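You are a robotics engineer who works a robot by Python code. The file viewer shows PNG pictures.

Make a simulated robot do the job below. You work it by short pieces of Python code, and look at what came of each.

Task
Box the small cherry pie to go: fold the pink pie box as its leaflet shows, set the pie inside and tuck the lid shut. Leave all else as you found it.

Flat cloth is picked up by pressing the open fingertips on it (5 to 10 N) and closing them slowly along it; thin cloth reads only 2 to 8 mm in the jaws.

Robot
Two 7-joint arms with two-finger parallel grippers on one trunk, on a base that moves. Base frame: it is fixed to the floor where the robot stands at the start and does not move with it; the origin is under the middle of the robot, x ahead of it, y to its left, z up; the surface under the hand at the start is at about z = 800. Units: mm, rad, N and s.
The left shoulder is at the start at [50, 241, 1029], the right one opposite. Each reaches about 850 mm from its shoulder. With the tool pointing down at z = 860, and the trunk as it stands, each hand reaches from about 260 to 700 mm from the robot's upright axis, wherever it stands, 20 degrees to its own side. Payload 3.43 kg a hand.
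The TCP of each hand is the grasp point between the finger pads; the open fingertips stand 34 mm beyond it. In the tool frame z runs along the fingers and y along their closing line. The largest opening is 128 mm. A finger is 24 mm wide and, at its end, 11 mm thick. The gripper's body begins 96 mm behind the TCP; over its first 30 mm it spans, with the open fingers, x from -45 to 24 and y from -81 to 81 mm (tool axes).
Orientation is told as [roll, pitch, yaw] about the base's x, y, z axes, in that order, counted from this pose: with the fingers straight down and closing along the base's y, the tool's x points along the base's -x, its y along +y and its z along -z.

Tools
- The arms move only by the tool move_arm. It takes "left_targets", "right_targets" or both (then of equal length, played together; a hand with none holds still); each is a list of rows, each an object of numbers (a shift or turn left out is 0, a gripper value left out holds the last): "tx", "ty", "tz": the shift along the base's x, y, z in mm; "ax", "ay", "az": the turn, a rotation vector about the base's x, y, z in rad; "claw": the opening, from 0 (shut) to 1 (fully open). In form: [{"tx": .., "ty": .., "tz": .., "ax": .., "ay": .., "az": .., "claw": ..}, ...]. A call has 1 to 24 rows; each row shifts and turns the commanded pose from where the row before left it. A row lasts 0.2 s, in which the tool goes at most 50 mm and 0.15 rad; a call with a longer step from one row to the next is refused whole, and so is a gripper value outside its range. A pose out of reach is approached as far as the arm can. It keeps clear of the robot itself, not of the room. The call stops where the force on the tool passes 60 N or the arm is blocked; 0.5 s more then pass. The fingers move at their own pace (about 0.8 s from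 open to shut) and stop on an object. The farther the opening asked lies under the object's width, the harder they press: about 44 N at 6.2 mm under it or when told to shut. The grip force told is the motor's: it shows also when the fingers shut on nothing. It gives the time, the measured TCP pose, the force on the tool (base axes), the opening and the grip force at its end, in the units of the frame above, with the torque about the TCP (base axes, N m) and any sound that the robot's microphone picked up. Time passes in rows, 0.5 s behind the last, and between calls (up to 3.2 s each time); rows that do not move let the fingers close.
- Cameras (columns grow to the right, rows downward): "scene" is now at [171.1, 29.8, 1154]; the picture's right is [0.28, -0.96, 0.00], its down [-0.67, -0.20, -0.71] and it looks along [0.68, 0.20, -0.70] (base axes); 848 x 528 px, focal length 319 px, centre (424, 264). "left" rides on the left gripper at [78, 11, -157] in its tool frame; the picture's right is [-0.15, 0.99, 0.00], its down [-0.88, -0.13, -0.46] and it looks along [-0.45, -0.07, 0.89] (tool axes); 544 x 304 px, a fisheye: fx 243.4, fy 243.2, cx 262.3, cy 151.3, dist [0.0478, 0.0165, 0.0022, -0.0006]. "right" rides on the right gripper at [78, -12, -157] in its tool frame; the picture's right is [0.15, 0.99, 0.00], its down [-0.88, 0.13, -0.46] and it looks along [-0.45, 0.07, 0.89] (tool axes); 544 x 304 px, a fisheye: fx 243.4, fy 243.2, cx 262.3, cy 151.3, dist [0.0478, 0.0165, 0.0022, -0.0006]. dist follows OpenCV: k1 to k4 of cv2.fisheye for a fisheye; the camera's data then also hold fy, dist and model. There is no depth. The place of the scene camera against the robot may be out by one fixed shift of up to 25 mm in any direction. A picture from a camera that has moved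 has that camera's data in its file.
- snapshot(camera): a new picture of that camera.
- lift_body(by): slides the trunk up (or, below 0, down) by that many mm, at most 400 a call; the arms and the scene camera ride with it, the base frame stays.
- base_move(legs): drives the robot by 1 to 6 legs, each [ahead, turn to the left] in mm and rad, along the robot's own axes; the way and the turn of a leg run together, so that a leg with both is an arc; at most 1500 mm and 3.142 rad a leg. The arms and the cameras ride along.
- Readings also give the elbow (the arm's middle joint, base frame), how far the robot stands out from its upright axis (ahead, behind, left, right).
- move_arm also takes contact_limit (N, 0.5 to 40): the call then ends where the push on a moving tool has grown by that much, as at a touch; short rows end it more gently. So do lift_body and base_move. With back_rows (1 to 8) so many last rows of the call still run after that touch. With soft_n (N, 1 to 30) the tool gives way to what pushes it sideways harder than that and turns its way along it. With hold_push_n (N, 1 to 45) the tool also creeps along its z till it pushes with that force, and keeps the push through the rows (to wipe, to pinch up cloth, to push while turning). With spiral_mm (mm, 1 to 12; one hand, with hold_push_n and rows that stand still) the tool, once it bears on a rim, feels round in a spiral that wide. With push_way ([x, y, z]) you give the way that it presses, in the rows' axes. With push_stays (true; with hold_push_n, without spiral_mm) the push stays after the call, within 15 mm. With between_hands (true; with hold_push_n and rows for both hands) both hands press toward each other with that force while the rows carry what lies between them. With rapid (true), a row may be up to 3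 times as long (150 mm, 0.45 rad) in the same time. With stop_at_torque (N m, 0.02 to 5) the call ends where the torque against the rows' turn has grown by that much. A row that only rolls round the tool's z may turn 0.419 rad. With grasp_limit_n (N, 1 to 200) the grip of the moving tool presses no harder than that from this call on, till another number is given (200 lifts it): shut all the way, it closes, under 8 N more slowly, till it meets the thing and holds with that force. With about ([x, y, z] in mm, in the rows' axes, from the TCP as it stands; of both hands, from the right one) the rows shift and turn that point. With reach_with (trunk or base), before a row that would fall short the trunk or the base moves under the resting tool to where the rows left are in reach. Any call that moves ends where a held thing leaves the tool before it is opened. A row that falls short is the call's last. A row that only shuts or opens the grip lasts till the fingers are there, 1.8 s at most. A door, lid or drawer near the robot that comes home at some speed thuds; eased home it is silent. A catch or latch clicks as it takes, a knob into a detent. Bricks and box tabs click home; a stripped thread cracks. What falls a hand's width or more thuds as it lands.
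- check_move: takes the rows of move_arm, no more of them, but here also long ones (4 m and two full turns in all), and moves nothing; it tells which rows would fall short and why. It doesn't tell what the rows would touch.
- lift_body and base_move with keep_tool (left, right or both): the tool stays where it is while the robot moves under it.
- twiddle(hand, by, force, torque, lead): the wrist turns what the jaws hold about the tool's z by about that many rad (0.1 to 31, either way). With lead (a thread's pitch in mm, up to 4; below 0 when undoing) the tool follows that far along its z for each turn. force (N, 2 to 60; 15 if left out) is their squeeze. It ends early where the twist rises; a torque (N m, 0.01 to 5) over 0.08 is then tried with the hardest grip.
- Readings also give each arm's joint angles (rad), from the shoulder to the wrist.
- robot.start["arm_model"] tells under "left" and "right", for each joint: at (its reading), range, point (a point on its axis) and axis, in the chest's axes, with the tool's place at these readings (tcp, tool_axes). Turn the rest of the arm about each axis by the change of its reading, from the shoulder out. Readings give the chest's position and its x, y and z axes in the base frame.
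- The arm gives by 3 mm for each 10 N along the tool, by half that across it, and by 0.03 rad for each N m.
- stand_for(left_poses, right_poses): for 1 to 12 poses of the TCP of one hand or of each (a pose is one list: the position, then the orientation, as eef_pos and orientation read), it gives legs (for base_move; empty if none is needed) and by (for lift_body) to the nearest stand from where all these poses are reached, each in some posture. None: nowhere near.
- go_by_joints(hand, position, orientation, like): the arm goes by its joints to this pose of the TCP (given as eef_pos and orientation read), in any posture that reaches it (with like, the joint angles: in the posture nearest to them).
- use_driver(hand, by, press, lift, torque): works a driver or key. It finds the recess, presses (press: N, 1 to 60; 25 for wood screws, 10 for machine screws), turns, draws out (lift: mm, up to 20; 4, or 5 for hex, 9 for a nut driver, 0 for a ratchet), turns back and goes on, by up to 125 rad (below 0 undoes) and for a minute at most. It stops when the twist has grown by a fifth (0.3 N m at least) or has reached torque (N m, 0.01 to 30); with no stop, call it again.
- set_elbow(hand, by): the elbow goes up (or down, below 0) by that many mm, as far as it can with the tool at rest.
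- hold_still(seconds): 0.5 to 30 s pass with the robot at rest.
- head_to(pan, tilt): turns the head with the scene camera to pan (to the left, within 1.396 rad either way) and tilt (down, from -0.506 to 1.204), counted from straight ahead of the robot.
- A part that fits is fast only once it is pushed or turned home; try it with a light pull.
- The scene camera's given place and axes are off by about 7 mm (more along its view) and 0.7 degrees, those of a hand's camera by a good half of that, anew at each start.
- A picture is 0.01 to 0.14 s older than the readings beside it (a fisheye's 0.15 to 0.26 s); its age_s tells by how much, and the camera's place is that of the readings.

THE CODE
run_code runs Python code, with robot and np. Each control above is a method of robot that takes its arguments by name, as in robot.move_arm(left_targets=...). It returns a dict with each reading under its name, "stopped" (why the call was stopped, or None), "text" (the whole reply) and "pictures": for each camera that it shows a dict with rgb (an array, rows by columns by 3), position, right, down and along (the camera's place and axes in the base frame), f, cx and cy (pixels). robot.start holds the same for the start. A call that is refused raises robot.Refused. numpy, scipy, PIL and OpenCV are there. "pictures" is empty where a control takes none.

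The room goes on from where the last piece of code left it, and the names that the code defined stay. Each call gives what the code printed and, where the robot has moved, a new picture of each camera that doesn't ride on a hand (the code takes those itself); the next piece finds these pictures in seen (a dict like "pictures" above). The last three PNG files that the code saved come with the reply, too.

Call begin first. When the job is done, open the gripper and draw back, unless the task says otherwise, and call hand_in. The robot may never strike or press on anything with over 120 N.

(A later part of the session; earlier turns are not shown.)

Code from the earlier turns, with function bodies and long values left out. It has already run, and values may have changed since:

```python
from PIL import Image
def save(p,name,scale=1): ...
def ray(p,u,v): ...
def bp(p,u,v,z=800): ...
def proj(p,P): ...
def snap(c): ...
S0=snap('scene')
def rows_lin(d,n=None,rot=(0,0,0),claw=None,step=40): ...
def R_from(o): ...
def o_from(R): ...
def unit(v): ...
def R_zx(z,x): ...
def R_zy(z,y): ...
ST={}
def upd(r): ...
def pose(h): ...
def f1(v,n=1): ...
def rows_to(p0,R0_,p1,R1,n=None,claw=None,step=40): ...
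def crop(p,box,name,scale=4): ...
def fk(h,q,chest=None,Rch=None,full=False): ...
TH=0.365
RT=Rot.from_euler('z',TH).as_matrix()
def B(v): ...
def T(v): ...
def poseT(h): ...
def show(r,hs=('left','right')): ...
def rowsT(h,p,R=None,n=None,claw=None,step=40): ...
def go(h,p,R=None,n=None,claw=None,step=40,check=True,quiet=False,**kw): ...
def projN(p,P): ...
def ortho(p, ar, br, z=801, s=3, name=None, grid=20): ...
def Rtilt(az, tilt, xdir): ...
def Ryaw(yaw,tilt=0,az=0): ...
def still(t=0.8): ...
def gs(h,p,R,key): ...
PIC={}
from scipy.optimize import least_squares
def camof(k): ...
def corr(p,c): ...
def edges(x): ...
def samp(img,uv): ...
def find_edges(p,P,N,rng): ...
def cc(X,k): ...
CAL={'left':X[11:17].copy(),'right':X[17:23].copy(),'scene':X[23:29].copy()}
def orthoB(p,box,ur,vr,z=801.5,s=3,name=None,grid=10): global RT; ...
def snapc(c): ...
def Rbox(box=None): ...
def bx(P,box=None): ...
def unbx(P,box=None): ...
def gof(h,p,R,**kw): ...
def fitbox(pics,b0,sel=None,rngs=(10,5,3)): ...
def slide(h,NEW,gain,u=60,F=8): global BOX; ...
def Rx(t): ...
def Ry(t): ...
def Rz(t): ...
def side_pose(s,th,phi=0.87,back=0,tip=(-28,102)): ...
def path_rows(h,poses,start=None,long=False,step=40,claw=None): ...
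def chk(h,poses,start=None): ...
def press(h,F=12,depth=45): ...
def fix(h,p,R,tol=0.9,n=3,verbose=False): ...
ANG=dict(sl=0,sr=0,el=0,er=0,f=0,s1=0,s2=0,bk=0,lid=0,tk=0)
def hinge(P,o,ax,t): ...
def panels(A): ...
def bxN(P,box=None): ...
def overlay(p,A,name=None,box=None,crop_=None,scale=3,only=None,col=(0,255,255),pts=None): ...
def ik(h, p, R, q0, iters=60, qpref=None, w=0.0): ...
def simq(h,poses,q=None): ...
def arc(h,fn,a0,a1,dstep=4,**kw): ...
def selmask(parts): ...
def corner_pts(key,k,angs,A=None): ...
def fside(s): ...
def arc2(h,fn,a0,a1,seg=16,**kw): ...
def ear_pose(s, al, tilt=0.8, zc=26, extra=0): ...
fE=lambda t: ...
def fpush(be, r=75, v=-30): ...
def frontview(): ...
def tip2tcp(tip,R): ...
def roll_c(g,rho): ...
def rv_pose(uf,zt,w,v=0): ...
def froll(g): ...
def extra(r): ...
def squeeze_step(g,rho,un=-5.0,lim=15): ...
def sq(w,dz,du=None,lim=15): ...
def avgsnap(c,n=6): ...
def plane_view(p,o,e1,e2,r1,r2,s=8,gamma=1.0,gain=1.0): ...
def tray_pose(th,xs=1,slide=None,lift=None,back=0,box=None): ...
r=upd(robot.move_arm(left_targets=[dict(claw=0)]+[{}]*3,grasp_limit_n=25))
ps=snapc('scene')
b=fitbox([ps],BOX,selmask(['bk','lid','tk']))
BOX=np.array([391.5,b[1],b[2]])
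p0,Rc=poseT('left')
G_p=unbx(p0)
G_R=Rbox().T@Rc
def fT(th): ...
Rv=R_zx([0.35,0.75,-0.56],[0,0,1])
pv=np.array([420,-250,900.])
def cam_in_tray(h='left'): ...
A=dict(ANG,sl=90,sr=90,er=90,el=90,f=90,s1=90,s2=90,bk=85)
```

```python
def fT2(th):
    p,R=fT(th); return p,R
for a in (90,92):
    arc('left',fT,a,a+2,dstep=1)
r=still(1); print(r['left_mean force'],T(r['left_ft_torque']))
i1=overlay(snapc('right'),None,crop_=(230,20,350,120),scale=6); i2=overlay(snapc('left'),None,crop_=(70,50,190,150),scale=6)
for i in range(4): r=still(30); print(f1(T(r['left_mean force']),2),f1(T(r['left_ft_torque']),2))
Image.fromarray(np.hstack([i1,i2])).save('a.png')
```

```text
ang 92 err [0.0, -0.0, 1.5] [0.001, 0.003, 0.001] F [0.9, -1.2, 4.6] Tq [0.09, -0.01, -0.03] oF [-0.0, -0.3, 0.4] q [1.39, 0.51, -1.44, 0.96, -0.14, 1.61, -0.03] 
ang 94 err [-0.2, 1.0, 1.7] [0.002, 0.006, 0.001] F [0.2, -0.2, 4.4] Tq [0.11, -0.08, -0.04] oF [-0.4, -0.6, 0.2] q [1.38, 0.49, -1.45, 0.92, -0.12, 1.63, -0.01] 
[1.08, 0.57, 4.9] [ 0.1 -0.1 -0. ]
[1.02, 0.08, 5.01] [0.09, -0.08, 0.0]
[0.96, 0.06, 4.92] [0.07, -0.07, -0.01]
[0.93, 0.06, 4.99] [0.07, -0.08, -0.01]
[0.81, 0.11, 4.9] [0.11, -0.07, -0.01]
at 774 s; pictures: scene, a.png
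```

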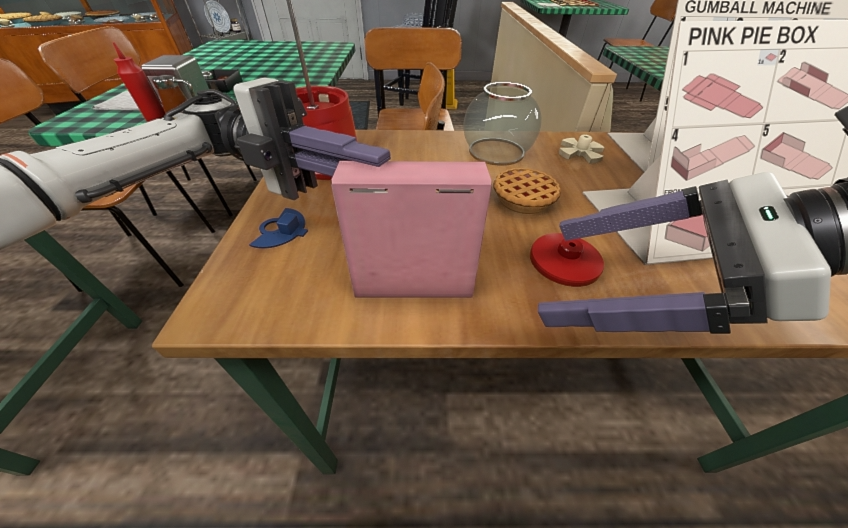

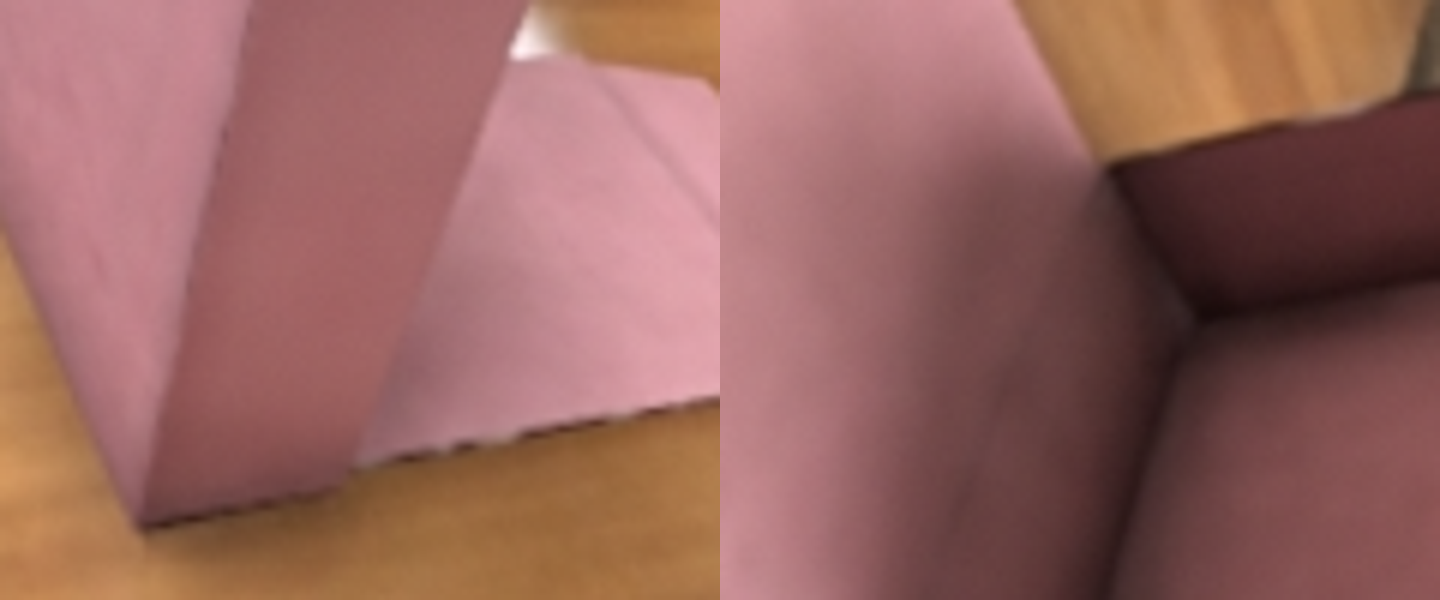

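```python
arc2('left',fT,94,55,seg=20,dstep=2.5); still(1.5)
def tray_overlay(p,th,A,**kw):
    # picture p with the model placed as the tipped tray
    d=th; slide=np.interp(d,[0,10,90],[0,0,-100]); h=np.array([160,0,1.]); Q=Ry(np.radians(th))
    pts=[]
    for bk in range(60,96,5):
        P=panels(dict(A,bk=bk))['lid'][2]; pts.append(h+Q@(P-h)+np.array([slide,0,1]))
    pts.append(h+Q@(np.array([160,-76.5,1])-h)+np.array([slide,0,1])); pts.append(h+Q@(np.array([157.5,-76.5,49])-h)+np.array([slide,0,1]))
    return overlay(p,None,pts=np.array(pts),**kw)
tray_overlay(snapc('right'),55,A,name='a.png',crop_=(200,0,460,140),scale=5);
```

```text
ang 74.5 err [-2.8, 0.5, -0.1] [-0.003, 0.006, 0.002] F [0.1, 0.2, -0.5] Tq [0.02, 0.0, 0.02] oF [0.6, 0.1, -0.5] q [1.44, 0.65, -1.44, 1.25, -0.24, 1.45, -0.21] 
ang 55.0 err [-1.6, 0.4, -0.6] [-0.006, 0.005, -0.001] F [0.5, -0.5, 1.7] Tq [0.02, 0.02, 0.01] oF [-0.8, -0.0, 0.2] q [1.45, 0.79, -1.4, 1.52, -0.4, 1.29, -0.38]
at 780 s; pictures: scene, a.png
```

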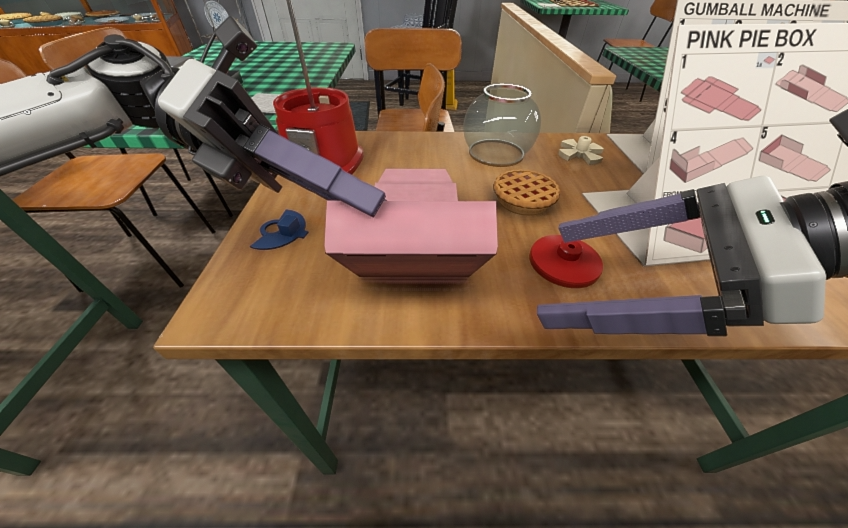

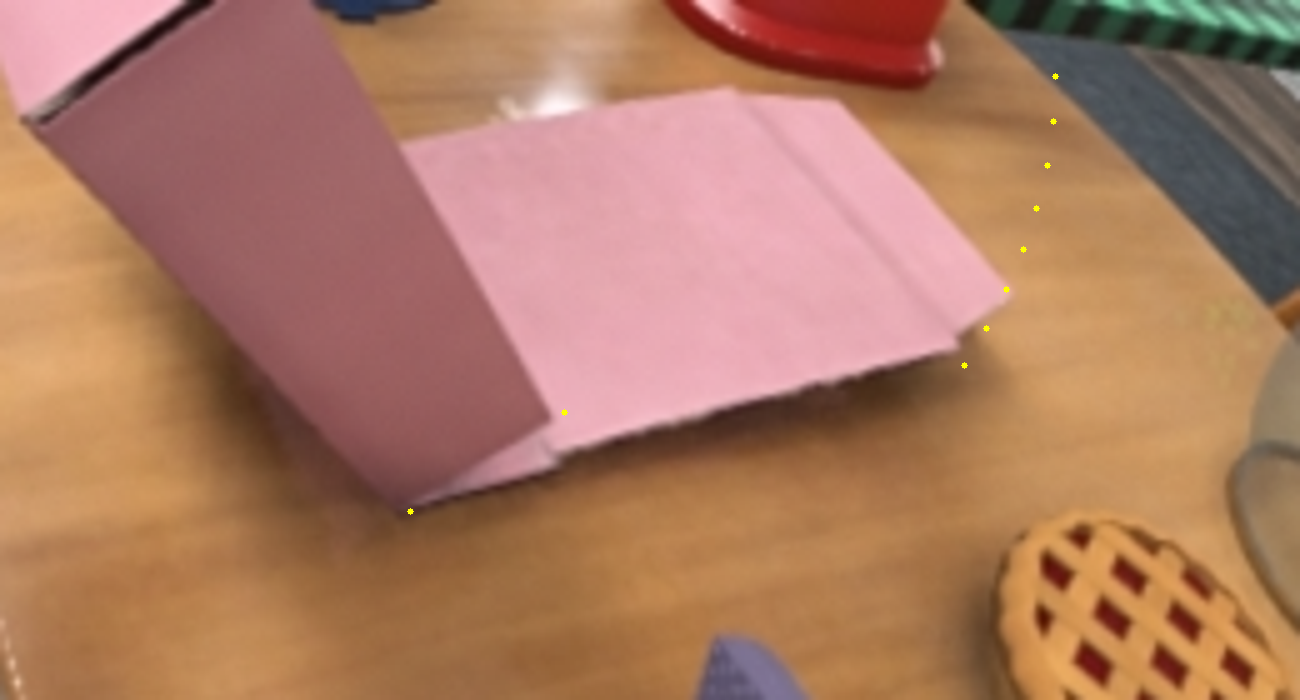

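```python
def fT(th):
    d=np.degrees(th); slide=np.interp(d,[0,10,55],[10,10,-56.25]); lift=np.interp(d,[0,5,45,55],[0,3,4,1.0])
    h=np.array([160,0,1.]); Q=Ry(th)
    return bx(h+Q@(G_p-h)+np.array([slide,0,lift])),Rbox()@Q@G_R
arc2('left',fT,55,5,seg=25,dstep=2.5); arc2('left',fT,5,0,seg=25,dstep=1); r=still(1); show(r,['left'])
r=upd(robot.move_arm(left_targets=[dict(claw=24/128)]+[{}]*3))
p0,Rc=poseT('left'); r=upd(robot.move_arm(left_targets=rows_lin(B(-Rc[:,2]*70+np.array([0,0,15])),n=6))); still(1)
BOX=np.array([401.5,-71,0.014])
A=dict(ANG,sl=90,sr=90,er=90,el=90,f=90,s1=90,s2=90,bk=70)
ps=snapc('scene'); overlay(ps,A,'c.png',crop_=(290,60,540,360),scale=4,only=['base','sl','sr','f','sp','bk','lid','tk']); overlay(snapc('right'),A,'b.png',scale=2.5,only=['base','sl','sr','f','sp','bk','lid','tk']);overlay(snapc('left'),A,'a.png',scale=2.5,only=['base','sl','sr','f','sp','bk','lid','tk']);
```

```text
ang 30.0 err [-1.1, 1.7, -2.1] [-0.002, 0.004, 0.002] F [0.5, 0.1, -0.5] Tq [0.0, 0.04, -0.01] oF [-0.1, -0.4, 1.2] q [1.41, 0.94, -1.36, 1.82, -0.63, 1.06, -0.61] 
ang 5.0 err [-2.8, 1.0, -0.6] [-0.007, 0.006, -0.002] F [0.6, -0.2, 0.3] Tq [0.02, 0.07, -0.01] oF [-0.4, -0.6, 0.5] q [1.32, 1.07, -1.41, 2.07, -0.87, 0.77, -0.89] 
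ang 0.0 err [-1.2, 1.0, -0.1] [-0.006, 0.007, -0.003] F [-0.4, -0.1, 0.5] Tq [-0.02, -0.07, 0.04] oF [0.8, 0.9, 0.1] q [1.28, 1.09, -1.43, 2.12, -0.94, 0.69, -0.94] 
t=787.2 stopped=None chest z 1025.3
 left T-pos [400.0, -11.1, 860.2] z[0.0, -0.88, -0.47] y[-1.0, -0.01, 0.01] F [-0.2, -0.0, 0.3] Tq [-0.01, -0.03, 0.02] w 8.3 g 24.6
    q [1.285, 1.094, -1.429, 2.121, -0.944, 0.691, -0.937] elbow [222.0, 443.0, 983.0]
at 791 s; pictures: scene, c.png, b.png, a.png
```

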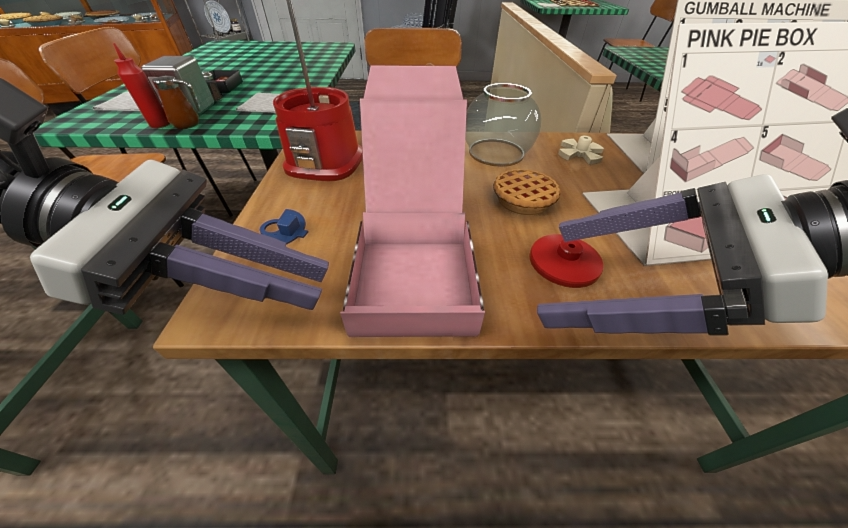

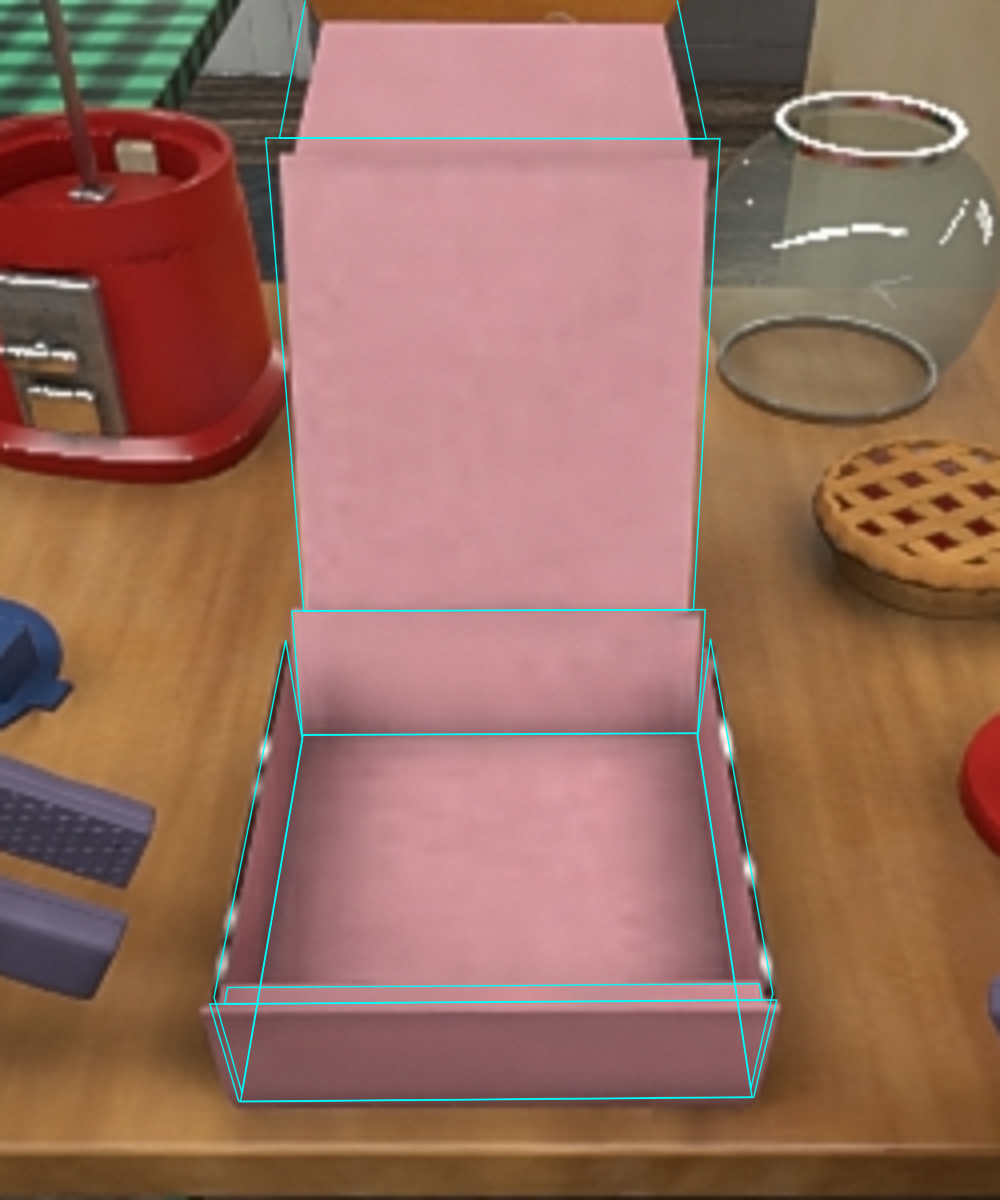

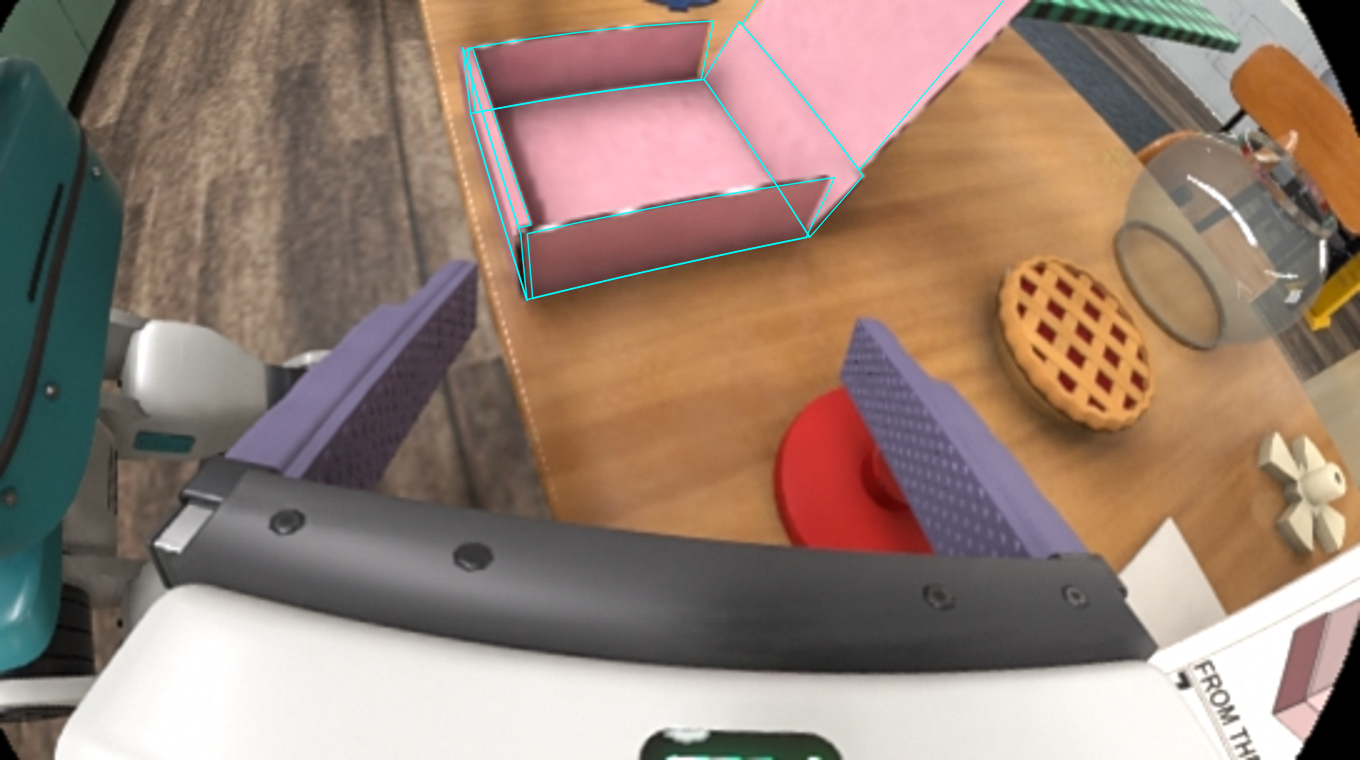

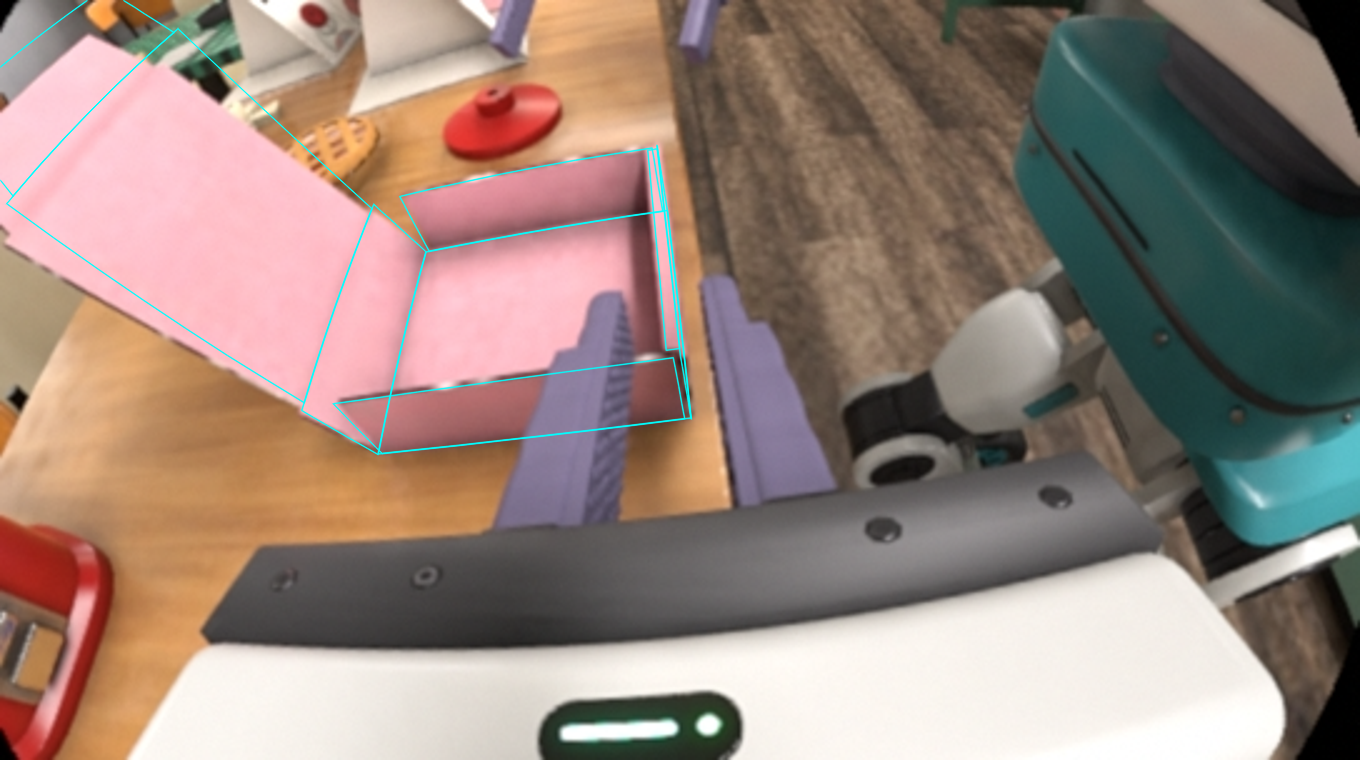

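```python
pl=snapc('left'); pr=snapc('right')
def fitstate(obs,A,free,box=None,fitbox_=True):
    box=np.array(BOX if box is None else box,float)
    x0=np.concatenate([box,[A[k] for k in free]])
    def res(x):
        AA=dict(A,**dict(zip(free,x[3:]))); P=panels(AA); out=[]
        for p,k,i,uv in obs:
            pt=P[k][i] if isinstance(k,str) else np.array(k,float)
            out.append(projN(p,bxN(pt,x[:3]))-np.array(uv))
        w=0.05 if fitbox_ else 100
        return np.concatenate(out+[(x[:3]-box)*[w,w,w*100],(x[3:]-x0[3:])*0.01])
    so=least_squares(res,x0,loss='soft_l1',f_scale=1.0,x_scale=[1,1,0.01]+[1]*len(free))
    AA=dict(A,**dict(zip(free,so.x[3:].round(1)))); print('box',f1(so.x[:3],3),{k:float(AA[k]) for k in free},'res',f1(np.linalg.norm(so.fun[:2*len(obs)].reshape(-1,2),axis=1)))
    return so.x[:3],AA
def cp(o,s,x,y): return (o[0]+x/s,o[1]+y/s)
c=lambda x,y: cp((290,60),4,x,y); d=lambda x,y:(x/2.5,y/2.5)
obs=[(ps,'lid',1,c(280,156)),(ps,'lid',2,c(708,158)),(ps,'tk',1,c(321,22)),(ps,'tk',2,c(663,24)),(ps,'bk',1,c(290,611)),(ps,'bk',2,c(701,611)),
 (ps,(-4,77,51),0,c(201,1008)),(ps,(-4,-77,51),0,c(780,1004)),(ps,(-4,77,0),0,c(238,1106)),(ps,(-4,-77,0),0,c(754,1103)),
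 (pl,'lid',2,d(155,66)),(pl,'tk',2,d(93,37)),(pl,'lid',1,d(10,245)),(pl,'bk',1,d(300,414)),(pl,'sr',2,d(400,195)),(pl,'sl',2,d(333,402)),(pr,'sr',2,d(830,176)),(pr,'sl',2,d(707,22)),(pr,'bk',2,d(865,180))]
BOX,A=fitstate(obs,A,['bk','lid','tk'])
def chain(A):
    # tuck crease point (u,z) and direction angle of the tuck
    b,l,t=np.radians([A['bk'],A['lid'],A['tk']])
    H=np.array([160+49.5*np.cos(b),1+49.5*np.sin(b)]); C=H+155*np.array([np.cos(b+l),np.sin(b+l)]); return C,b+l+t
print(chain(A))
```

```text
box [399.678, -70.761, 0.013] {'bk': 65.7, 'lid': -6.3, 'tk': 3.8} res [1.0, 1.1, 1.6, 1.5, 0.6, 0.8, 1.3, 0.9, 1.2, 1.0, 0.2, 4.8, 5.6, 0.8, 0.8, 1.2, 0.7, 1.6, 1.3]
(array([259.3, 179.5]), np.float64(1.1030480872604165))
at 791 s; pictures: none, as the robot has not moved
```

```python
Rv=R_zx([0.8,-0.1,-0.5],[0,0,1]); pv=np.array([560,130,960.])
if chk('left',[(pv,Rv)]): go('left',pv,Rv,claw=1,quiet=True)
Rv=R_zx([0.45,0,-0.9],[1,0,0]); pv=np.array([670,-275,930.])
if chk('right',[(np.array([480,-270,980.]),Rv),(pv,Rv)]):
    go('right',[480,-270,980],Rv,quiet=True); go('right',pv,Rv,claw=1,quiet=True)
still(1); pl=snapc('left'); pr=snapc('right'); ps2=snapc('scene'); save(pl,'a.png',2.5); save(pr,'b.png',2.5); crop(ps,(250,60,590,240),'c.png',5); show(ST)
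```

```text
every row is in reach
every row is in reach
t=799.2 stopped=None chest z 1024.7
 left T-pos [561.7, 129.0, 962.3] z[0.84, -0.11, -0.53] y[-0.13, -0.99, -0.0] F [0.6, -0.1, 0.5] Tq [-0.01, -0.01, 0.01] w 128.1 g 0.1
    q [1.632, 1.016, -1.408, 2.246, -2.334, 1.274, 1.189] elbow [249.0, 431.0, 1040.0]
 right T-pos [669.2, -274.0, 928.4] z[0.45, 0.0, -0.89] y[0.0, -1.0, -0.0] F [-0.4, 1.1, 0.3] Tq [0.01, 0.04, 0.0] w 127.3 g 0.1
    q [1.909, 0.572, -1.758, 1.311, -1.609, 1.293, 0.749] elbow [326.0, -458.0, 1114.0]
at 799 s; pictures: scene, a.png, b.png, c.png
```

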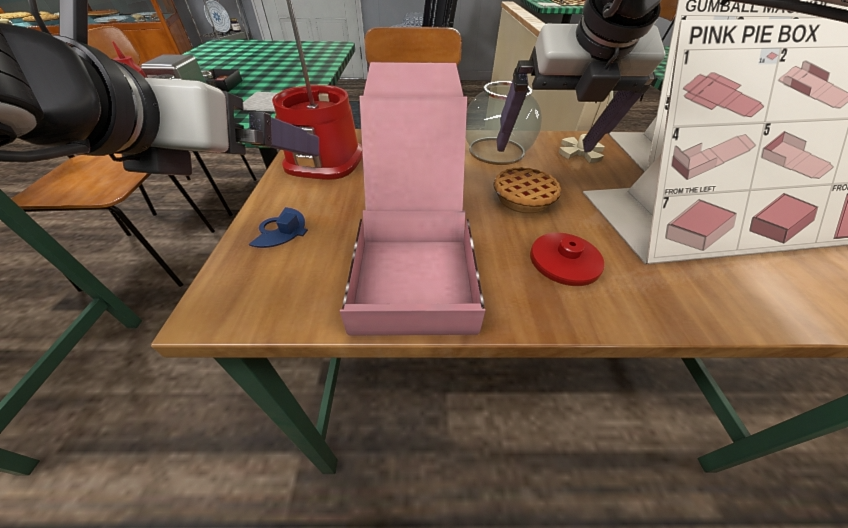

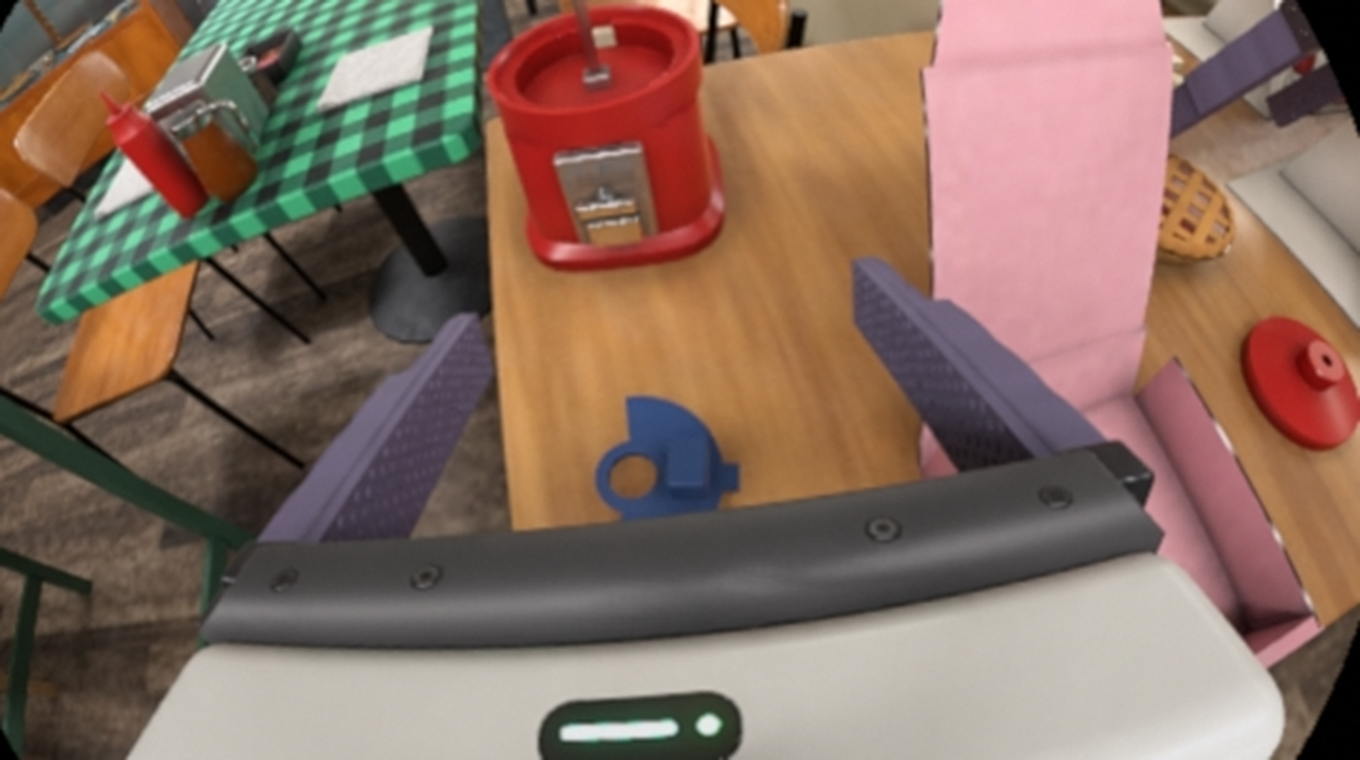

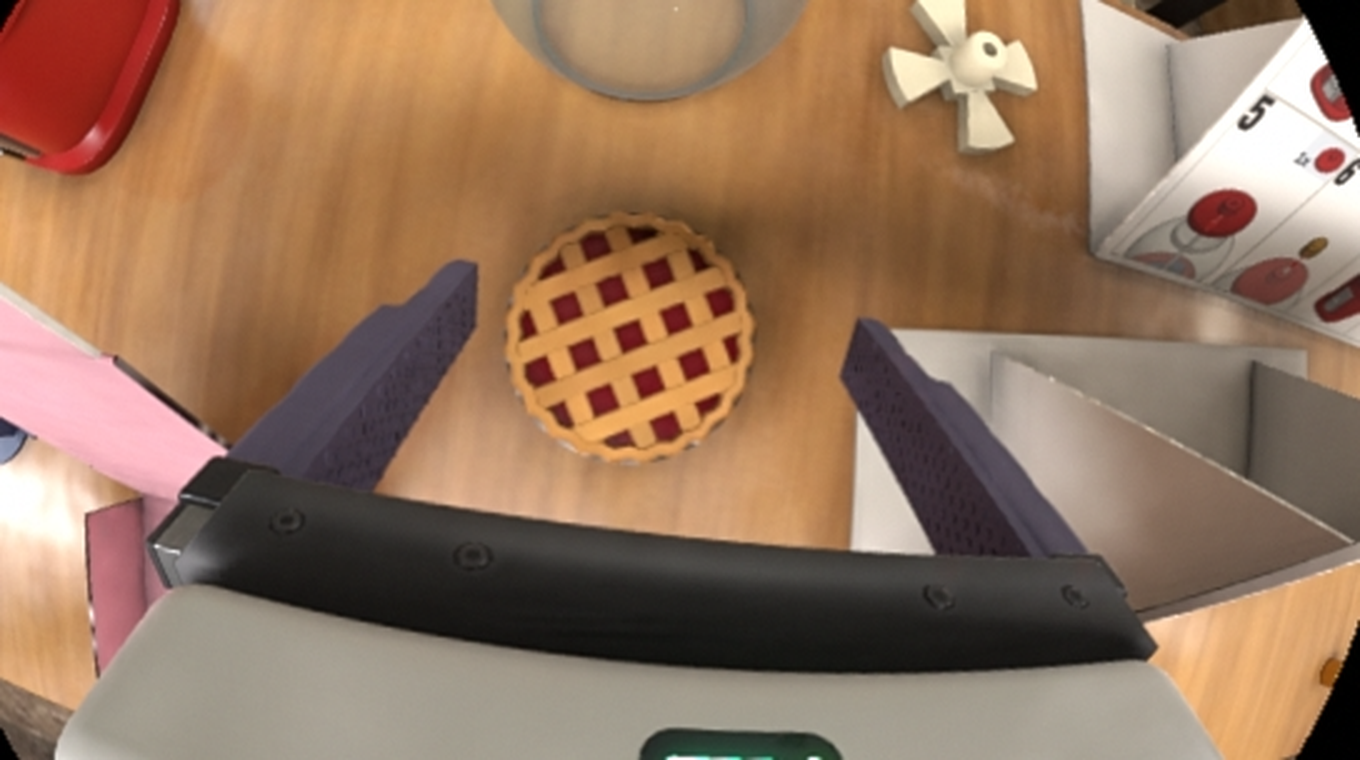

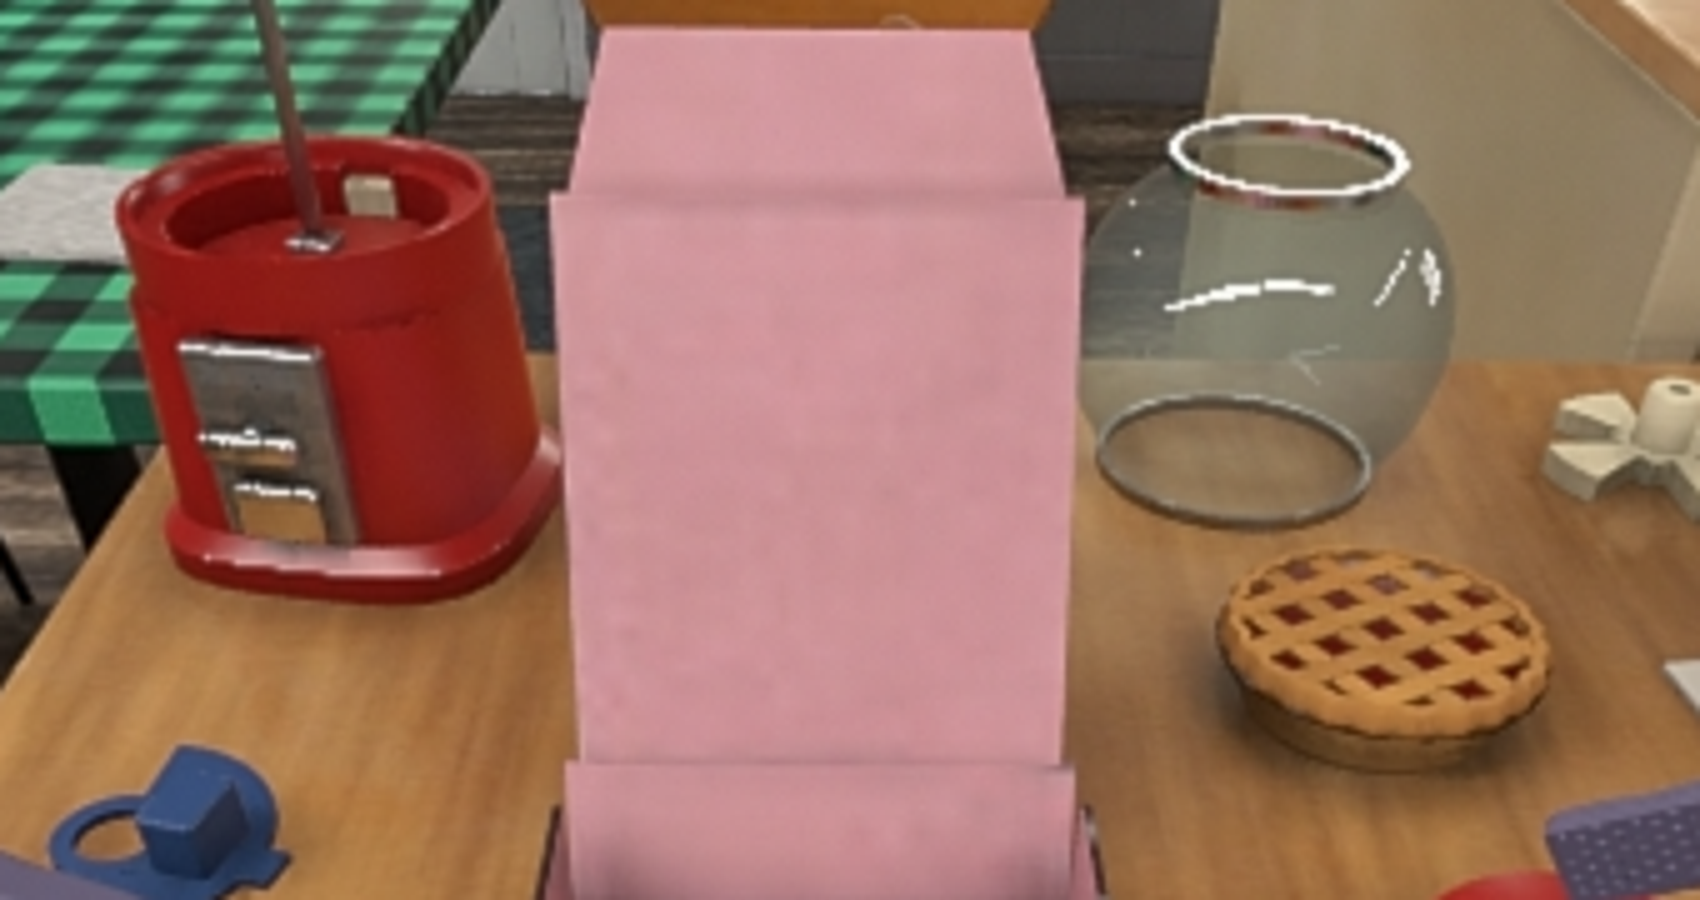

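```python
def tri(*obs):
    Am=np.zeros((3,3)); bb=np.zeros(3); L=[]
    for p,(u,v) in obs:
        d_=ray(p,u,v); M=np.eye(3)-np.outer(d_,d_); Am+=M; bb+=M@p['position']; L.append((M,p['position']))
    X_=np.linalg.solve(Am,bb); return T(X_),f1([np.linalg.norm(M@(X_-o)) for M,o in L])
c=lambda x,y: cp((250,60),5,x,y)
print('rod foot',tri((ps,c(313,240)),(pl,d(596,74))))
print('peg',tri((ps,c(368,182)),(pl,d(604,32))))
print('plate TL',tri((ps,c(182,345)),(pl,d(557,155))))
print('pie centre',tri((ps,c(1382,627)),(pr,d(628,336))))
def fitcircle(obs,x0):
    def res(x):
        out=[]
        for p,uv in obs:
            P=T(bp(p,*uv,x[2])); out.append(np.hypot(P[0]-x[0],P[1]-x[1])-x[3])
        return out
    so=least_squares(res,x0); print(f1(so.x),f1(so.fun)); return so.x
gum=fitcircle([(ps,c(*q)) for q in [(116,210),(270,262),(420,238),(493,185),(380,135),(200,150)]]+[(pl,d(*q)) for q in [(486,80),(560,120),(650,102),(702,45),(630,5),(520,35)]],[800,130,920,60])
pie=fitcircle([(ps,c(*q)) for q in [(1218,625),(1360,548),(1552,660),(1470,575),(1265,570)]]+[(pr,d(*q)) for q in [(505,340),(628,211),(756,335),(630,463),(540,250),(720,425),(718,248),(540,428)]],[680,-275,830,52])
foot=[T(bp(ps,*c(*q),800)) for q in [(1290,752),(1390,773),(1480,752)]]; print([f1(f) for f in foot],[round(np.hypot(f[0]-pie[0],f[1]-pie[1]),1) for f in foot])
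S0c=corr(S0,CAL['scene'])
print('leaflet BL',T(bp(ps2,648,262,800)),'TL',tri((S0c,(648,30)),(ps2,(680,21)),(PIC['s2'] and corr(PIC['s2'],CAL['scene']),(671,17))))
```

```text
rod foot (array([815.6, 125.5, 910.9]), [1.0, 1.0])
peg (array([858.4, 113.1, 917.4]), [1.2, 1.2])
plate TL (array([757. , 159.8, 897.2]), [2.2, 2.2])
pie centre (array([ 682.9, -262.2,  829.9]), [0.3, 0.3])
[814.0, 124.6, 927.0, 68.1] [-3.3, -1.8, -0.9, 0.0, -2.4, 0.1, -0.2, 1.4, 4.0, -1.3, 1.2, 3.3]
[683.0, -263.5, 827.4, 57.4] [0.4, 1.7, -0.2, -0.2, -2.8, -0.1, 0.7, -0.1, -0.2, 0.2, -0.4, -0.0, 1.0]
[[650.0, -229.9, 800.0], [638.2, -262.3, 800.0], [650.6, -296.8, 800.0]] [np.float64(47.0), np.float64(44.8), np.float64(46.4)]
leaflet BL [ 520.6 -410.5  800. ] TL (array([ 768.1, -453.9, 1048. ]), [3.1, 1.4, 2.0])
at 799 s; pictures: none, as the robot has not moved
```

```python
PIE=pie.copy()
go('right',[480,-270,980],quiet=True)
go('right',bx([-20,-60,150]),Rbox()@Ryaw(0,0.35),claw=50/128,quiet=True)
def tuck_pose(b,l,t,out=0,s=15.5,vt=42):
    C,psi=chain(dict(bk=b,lid=l,tk=t)); dr=np.array([np.cos(psi),0,np.sin(psi)])
    R=R_zx([0,-1,0],-dr); p=np.array([C[0],vt+34+out,C[1]])+s*dr
    return bx(p),Rbox()@R
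p,R=tuck_pose(A['bk'],A['lid'],A['tk'],out=55)
print(f1(p)); pp=p+np.array([-110,0,10])
chk('left',[(pp,R)]); simq('left',[(pp,R)])
def seq_all():
    return [tuck_pose(66,-6,4),tuck_pose(88,0,0),tuck_pose(88,0,50),tuck_pose(88,0,100)]+[tuck_pose(90,l,97) for l in (20,40,60,80,86)]
```

```text
[664.3, 63.6, 993.4]
every row is in reach
0 [1.18, 0.86, -1.01, 1.36, -0.39, 1.16, 2.25] 0.001
at 802 s; pictures: scene
```

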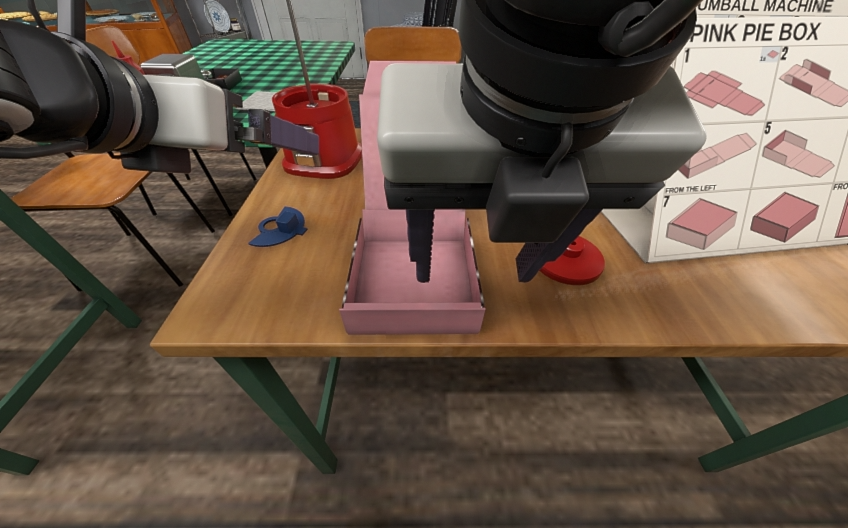

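```python
go('left',pp+np.array([-20,10,0]),R,claw=30/128,quiet=True)
r=upd(robot.base_move(legs=[[70,0]])); print(T(r['robot x, y, heading'][:2]+[0]),r['robot x, y, heading'][2]-TH,r['stopped'])
Rr=Rbox()@R_zx([0.25,0.0,-1],[1,0,0])
ok=chk('right',[(bx([35,-12,120]),Rr),(bx([35,-12,36]),Rr)])
if ok:
    go('right',bx([35,-12,120]),Rr,quiet=True); gof('right',bx([35,-12,50]),Rr); press('right',12,24)
ok=chk('left',[(p,R)]+seq_all()[:4])
if ok: gof('left',p,R)
still(); pl=snapc('left'); overlay(pl,A,'a.png',scale=2.5,only=['lid','tk','bk']);
```

```text
[ 91.4 -64.4   0. ] 0.0030000000000000027 None
every row is in reach
right err [0.1, -0.6, 0.0]
t=816.5 stopped=None chest z 1026.8
 right T-pos [433.9, -85.1, 837.3] z[0.25, 0.0, -0.97] y[0.01, -1.0, 0.0] F [-1.2, -1.4, 11.9] Tq [-0.09, 0.1, 0.03] w 50.8 g 0.2
    q [1.991, 0.274, -1.78, 2.154, -1.524, 1.344, 1.848] elbow [419.0, -370.0, 1147.0]
every row is in reach
left err [-0.1, -0.2, 0.4]
at 820 s; pictures: scene, a.png
```

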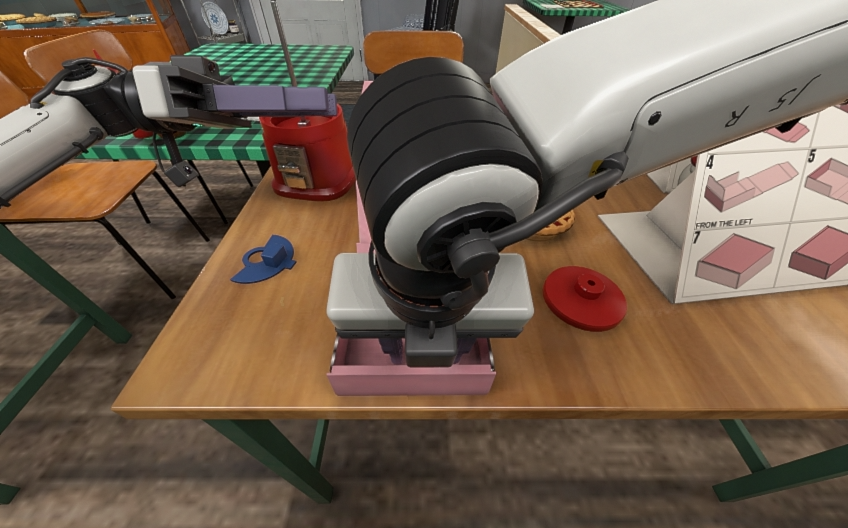

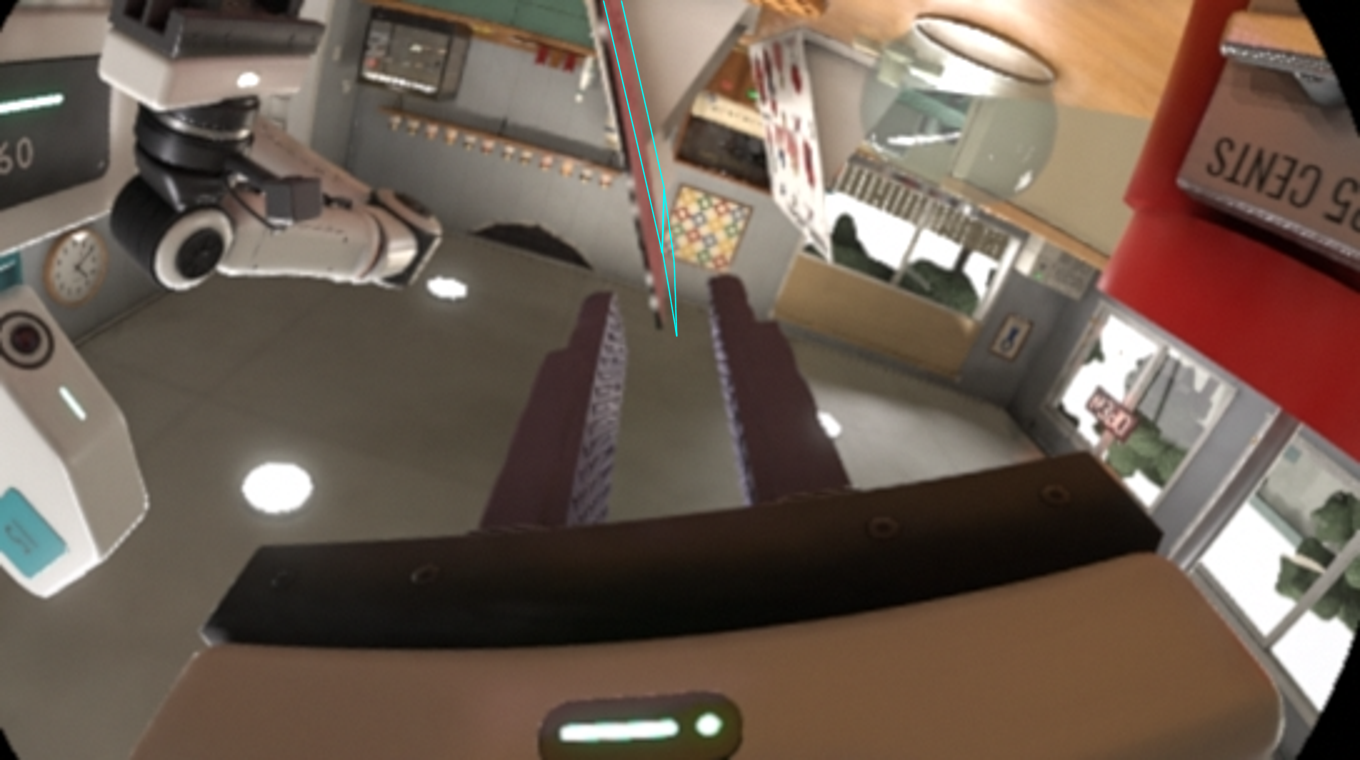

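```python
pr=snapc('right')
overlay(pl,None,'a.png',crop_=(215,50,305,140),scale=11,pts=np.array([panels(A)['tk'][1],panels(A)['lid'][1],panels(A)['tk'][0]])); overlay(pr,A,'b.png',scale=2.5,only=['base','sl','sr','lid','tk','bk']);
```

```text
at 820 s; pictures: a.png, b.png
```

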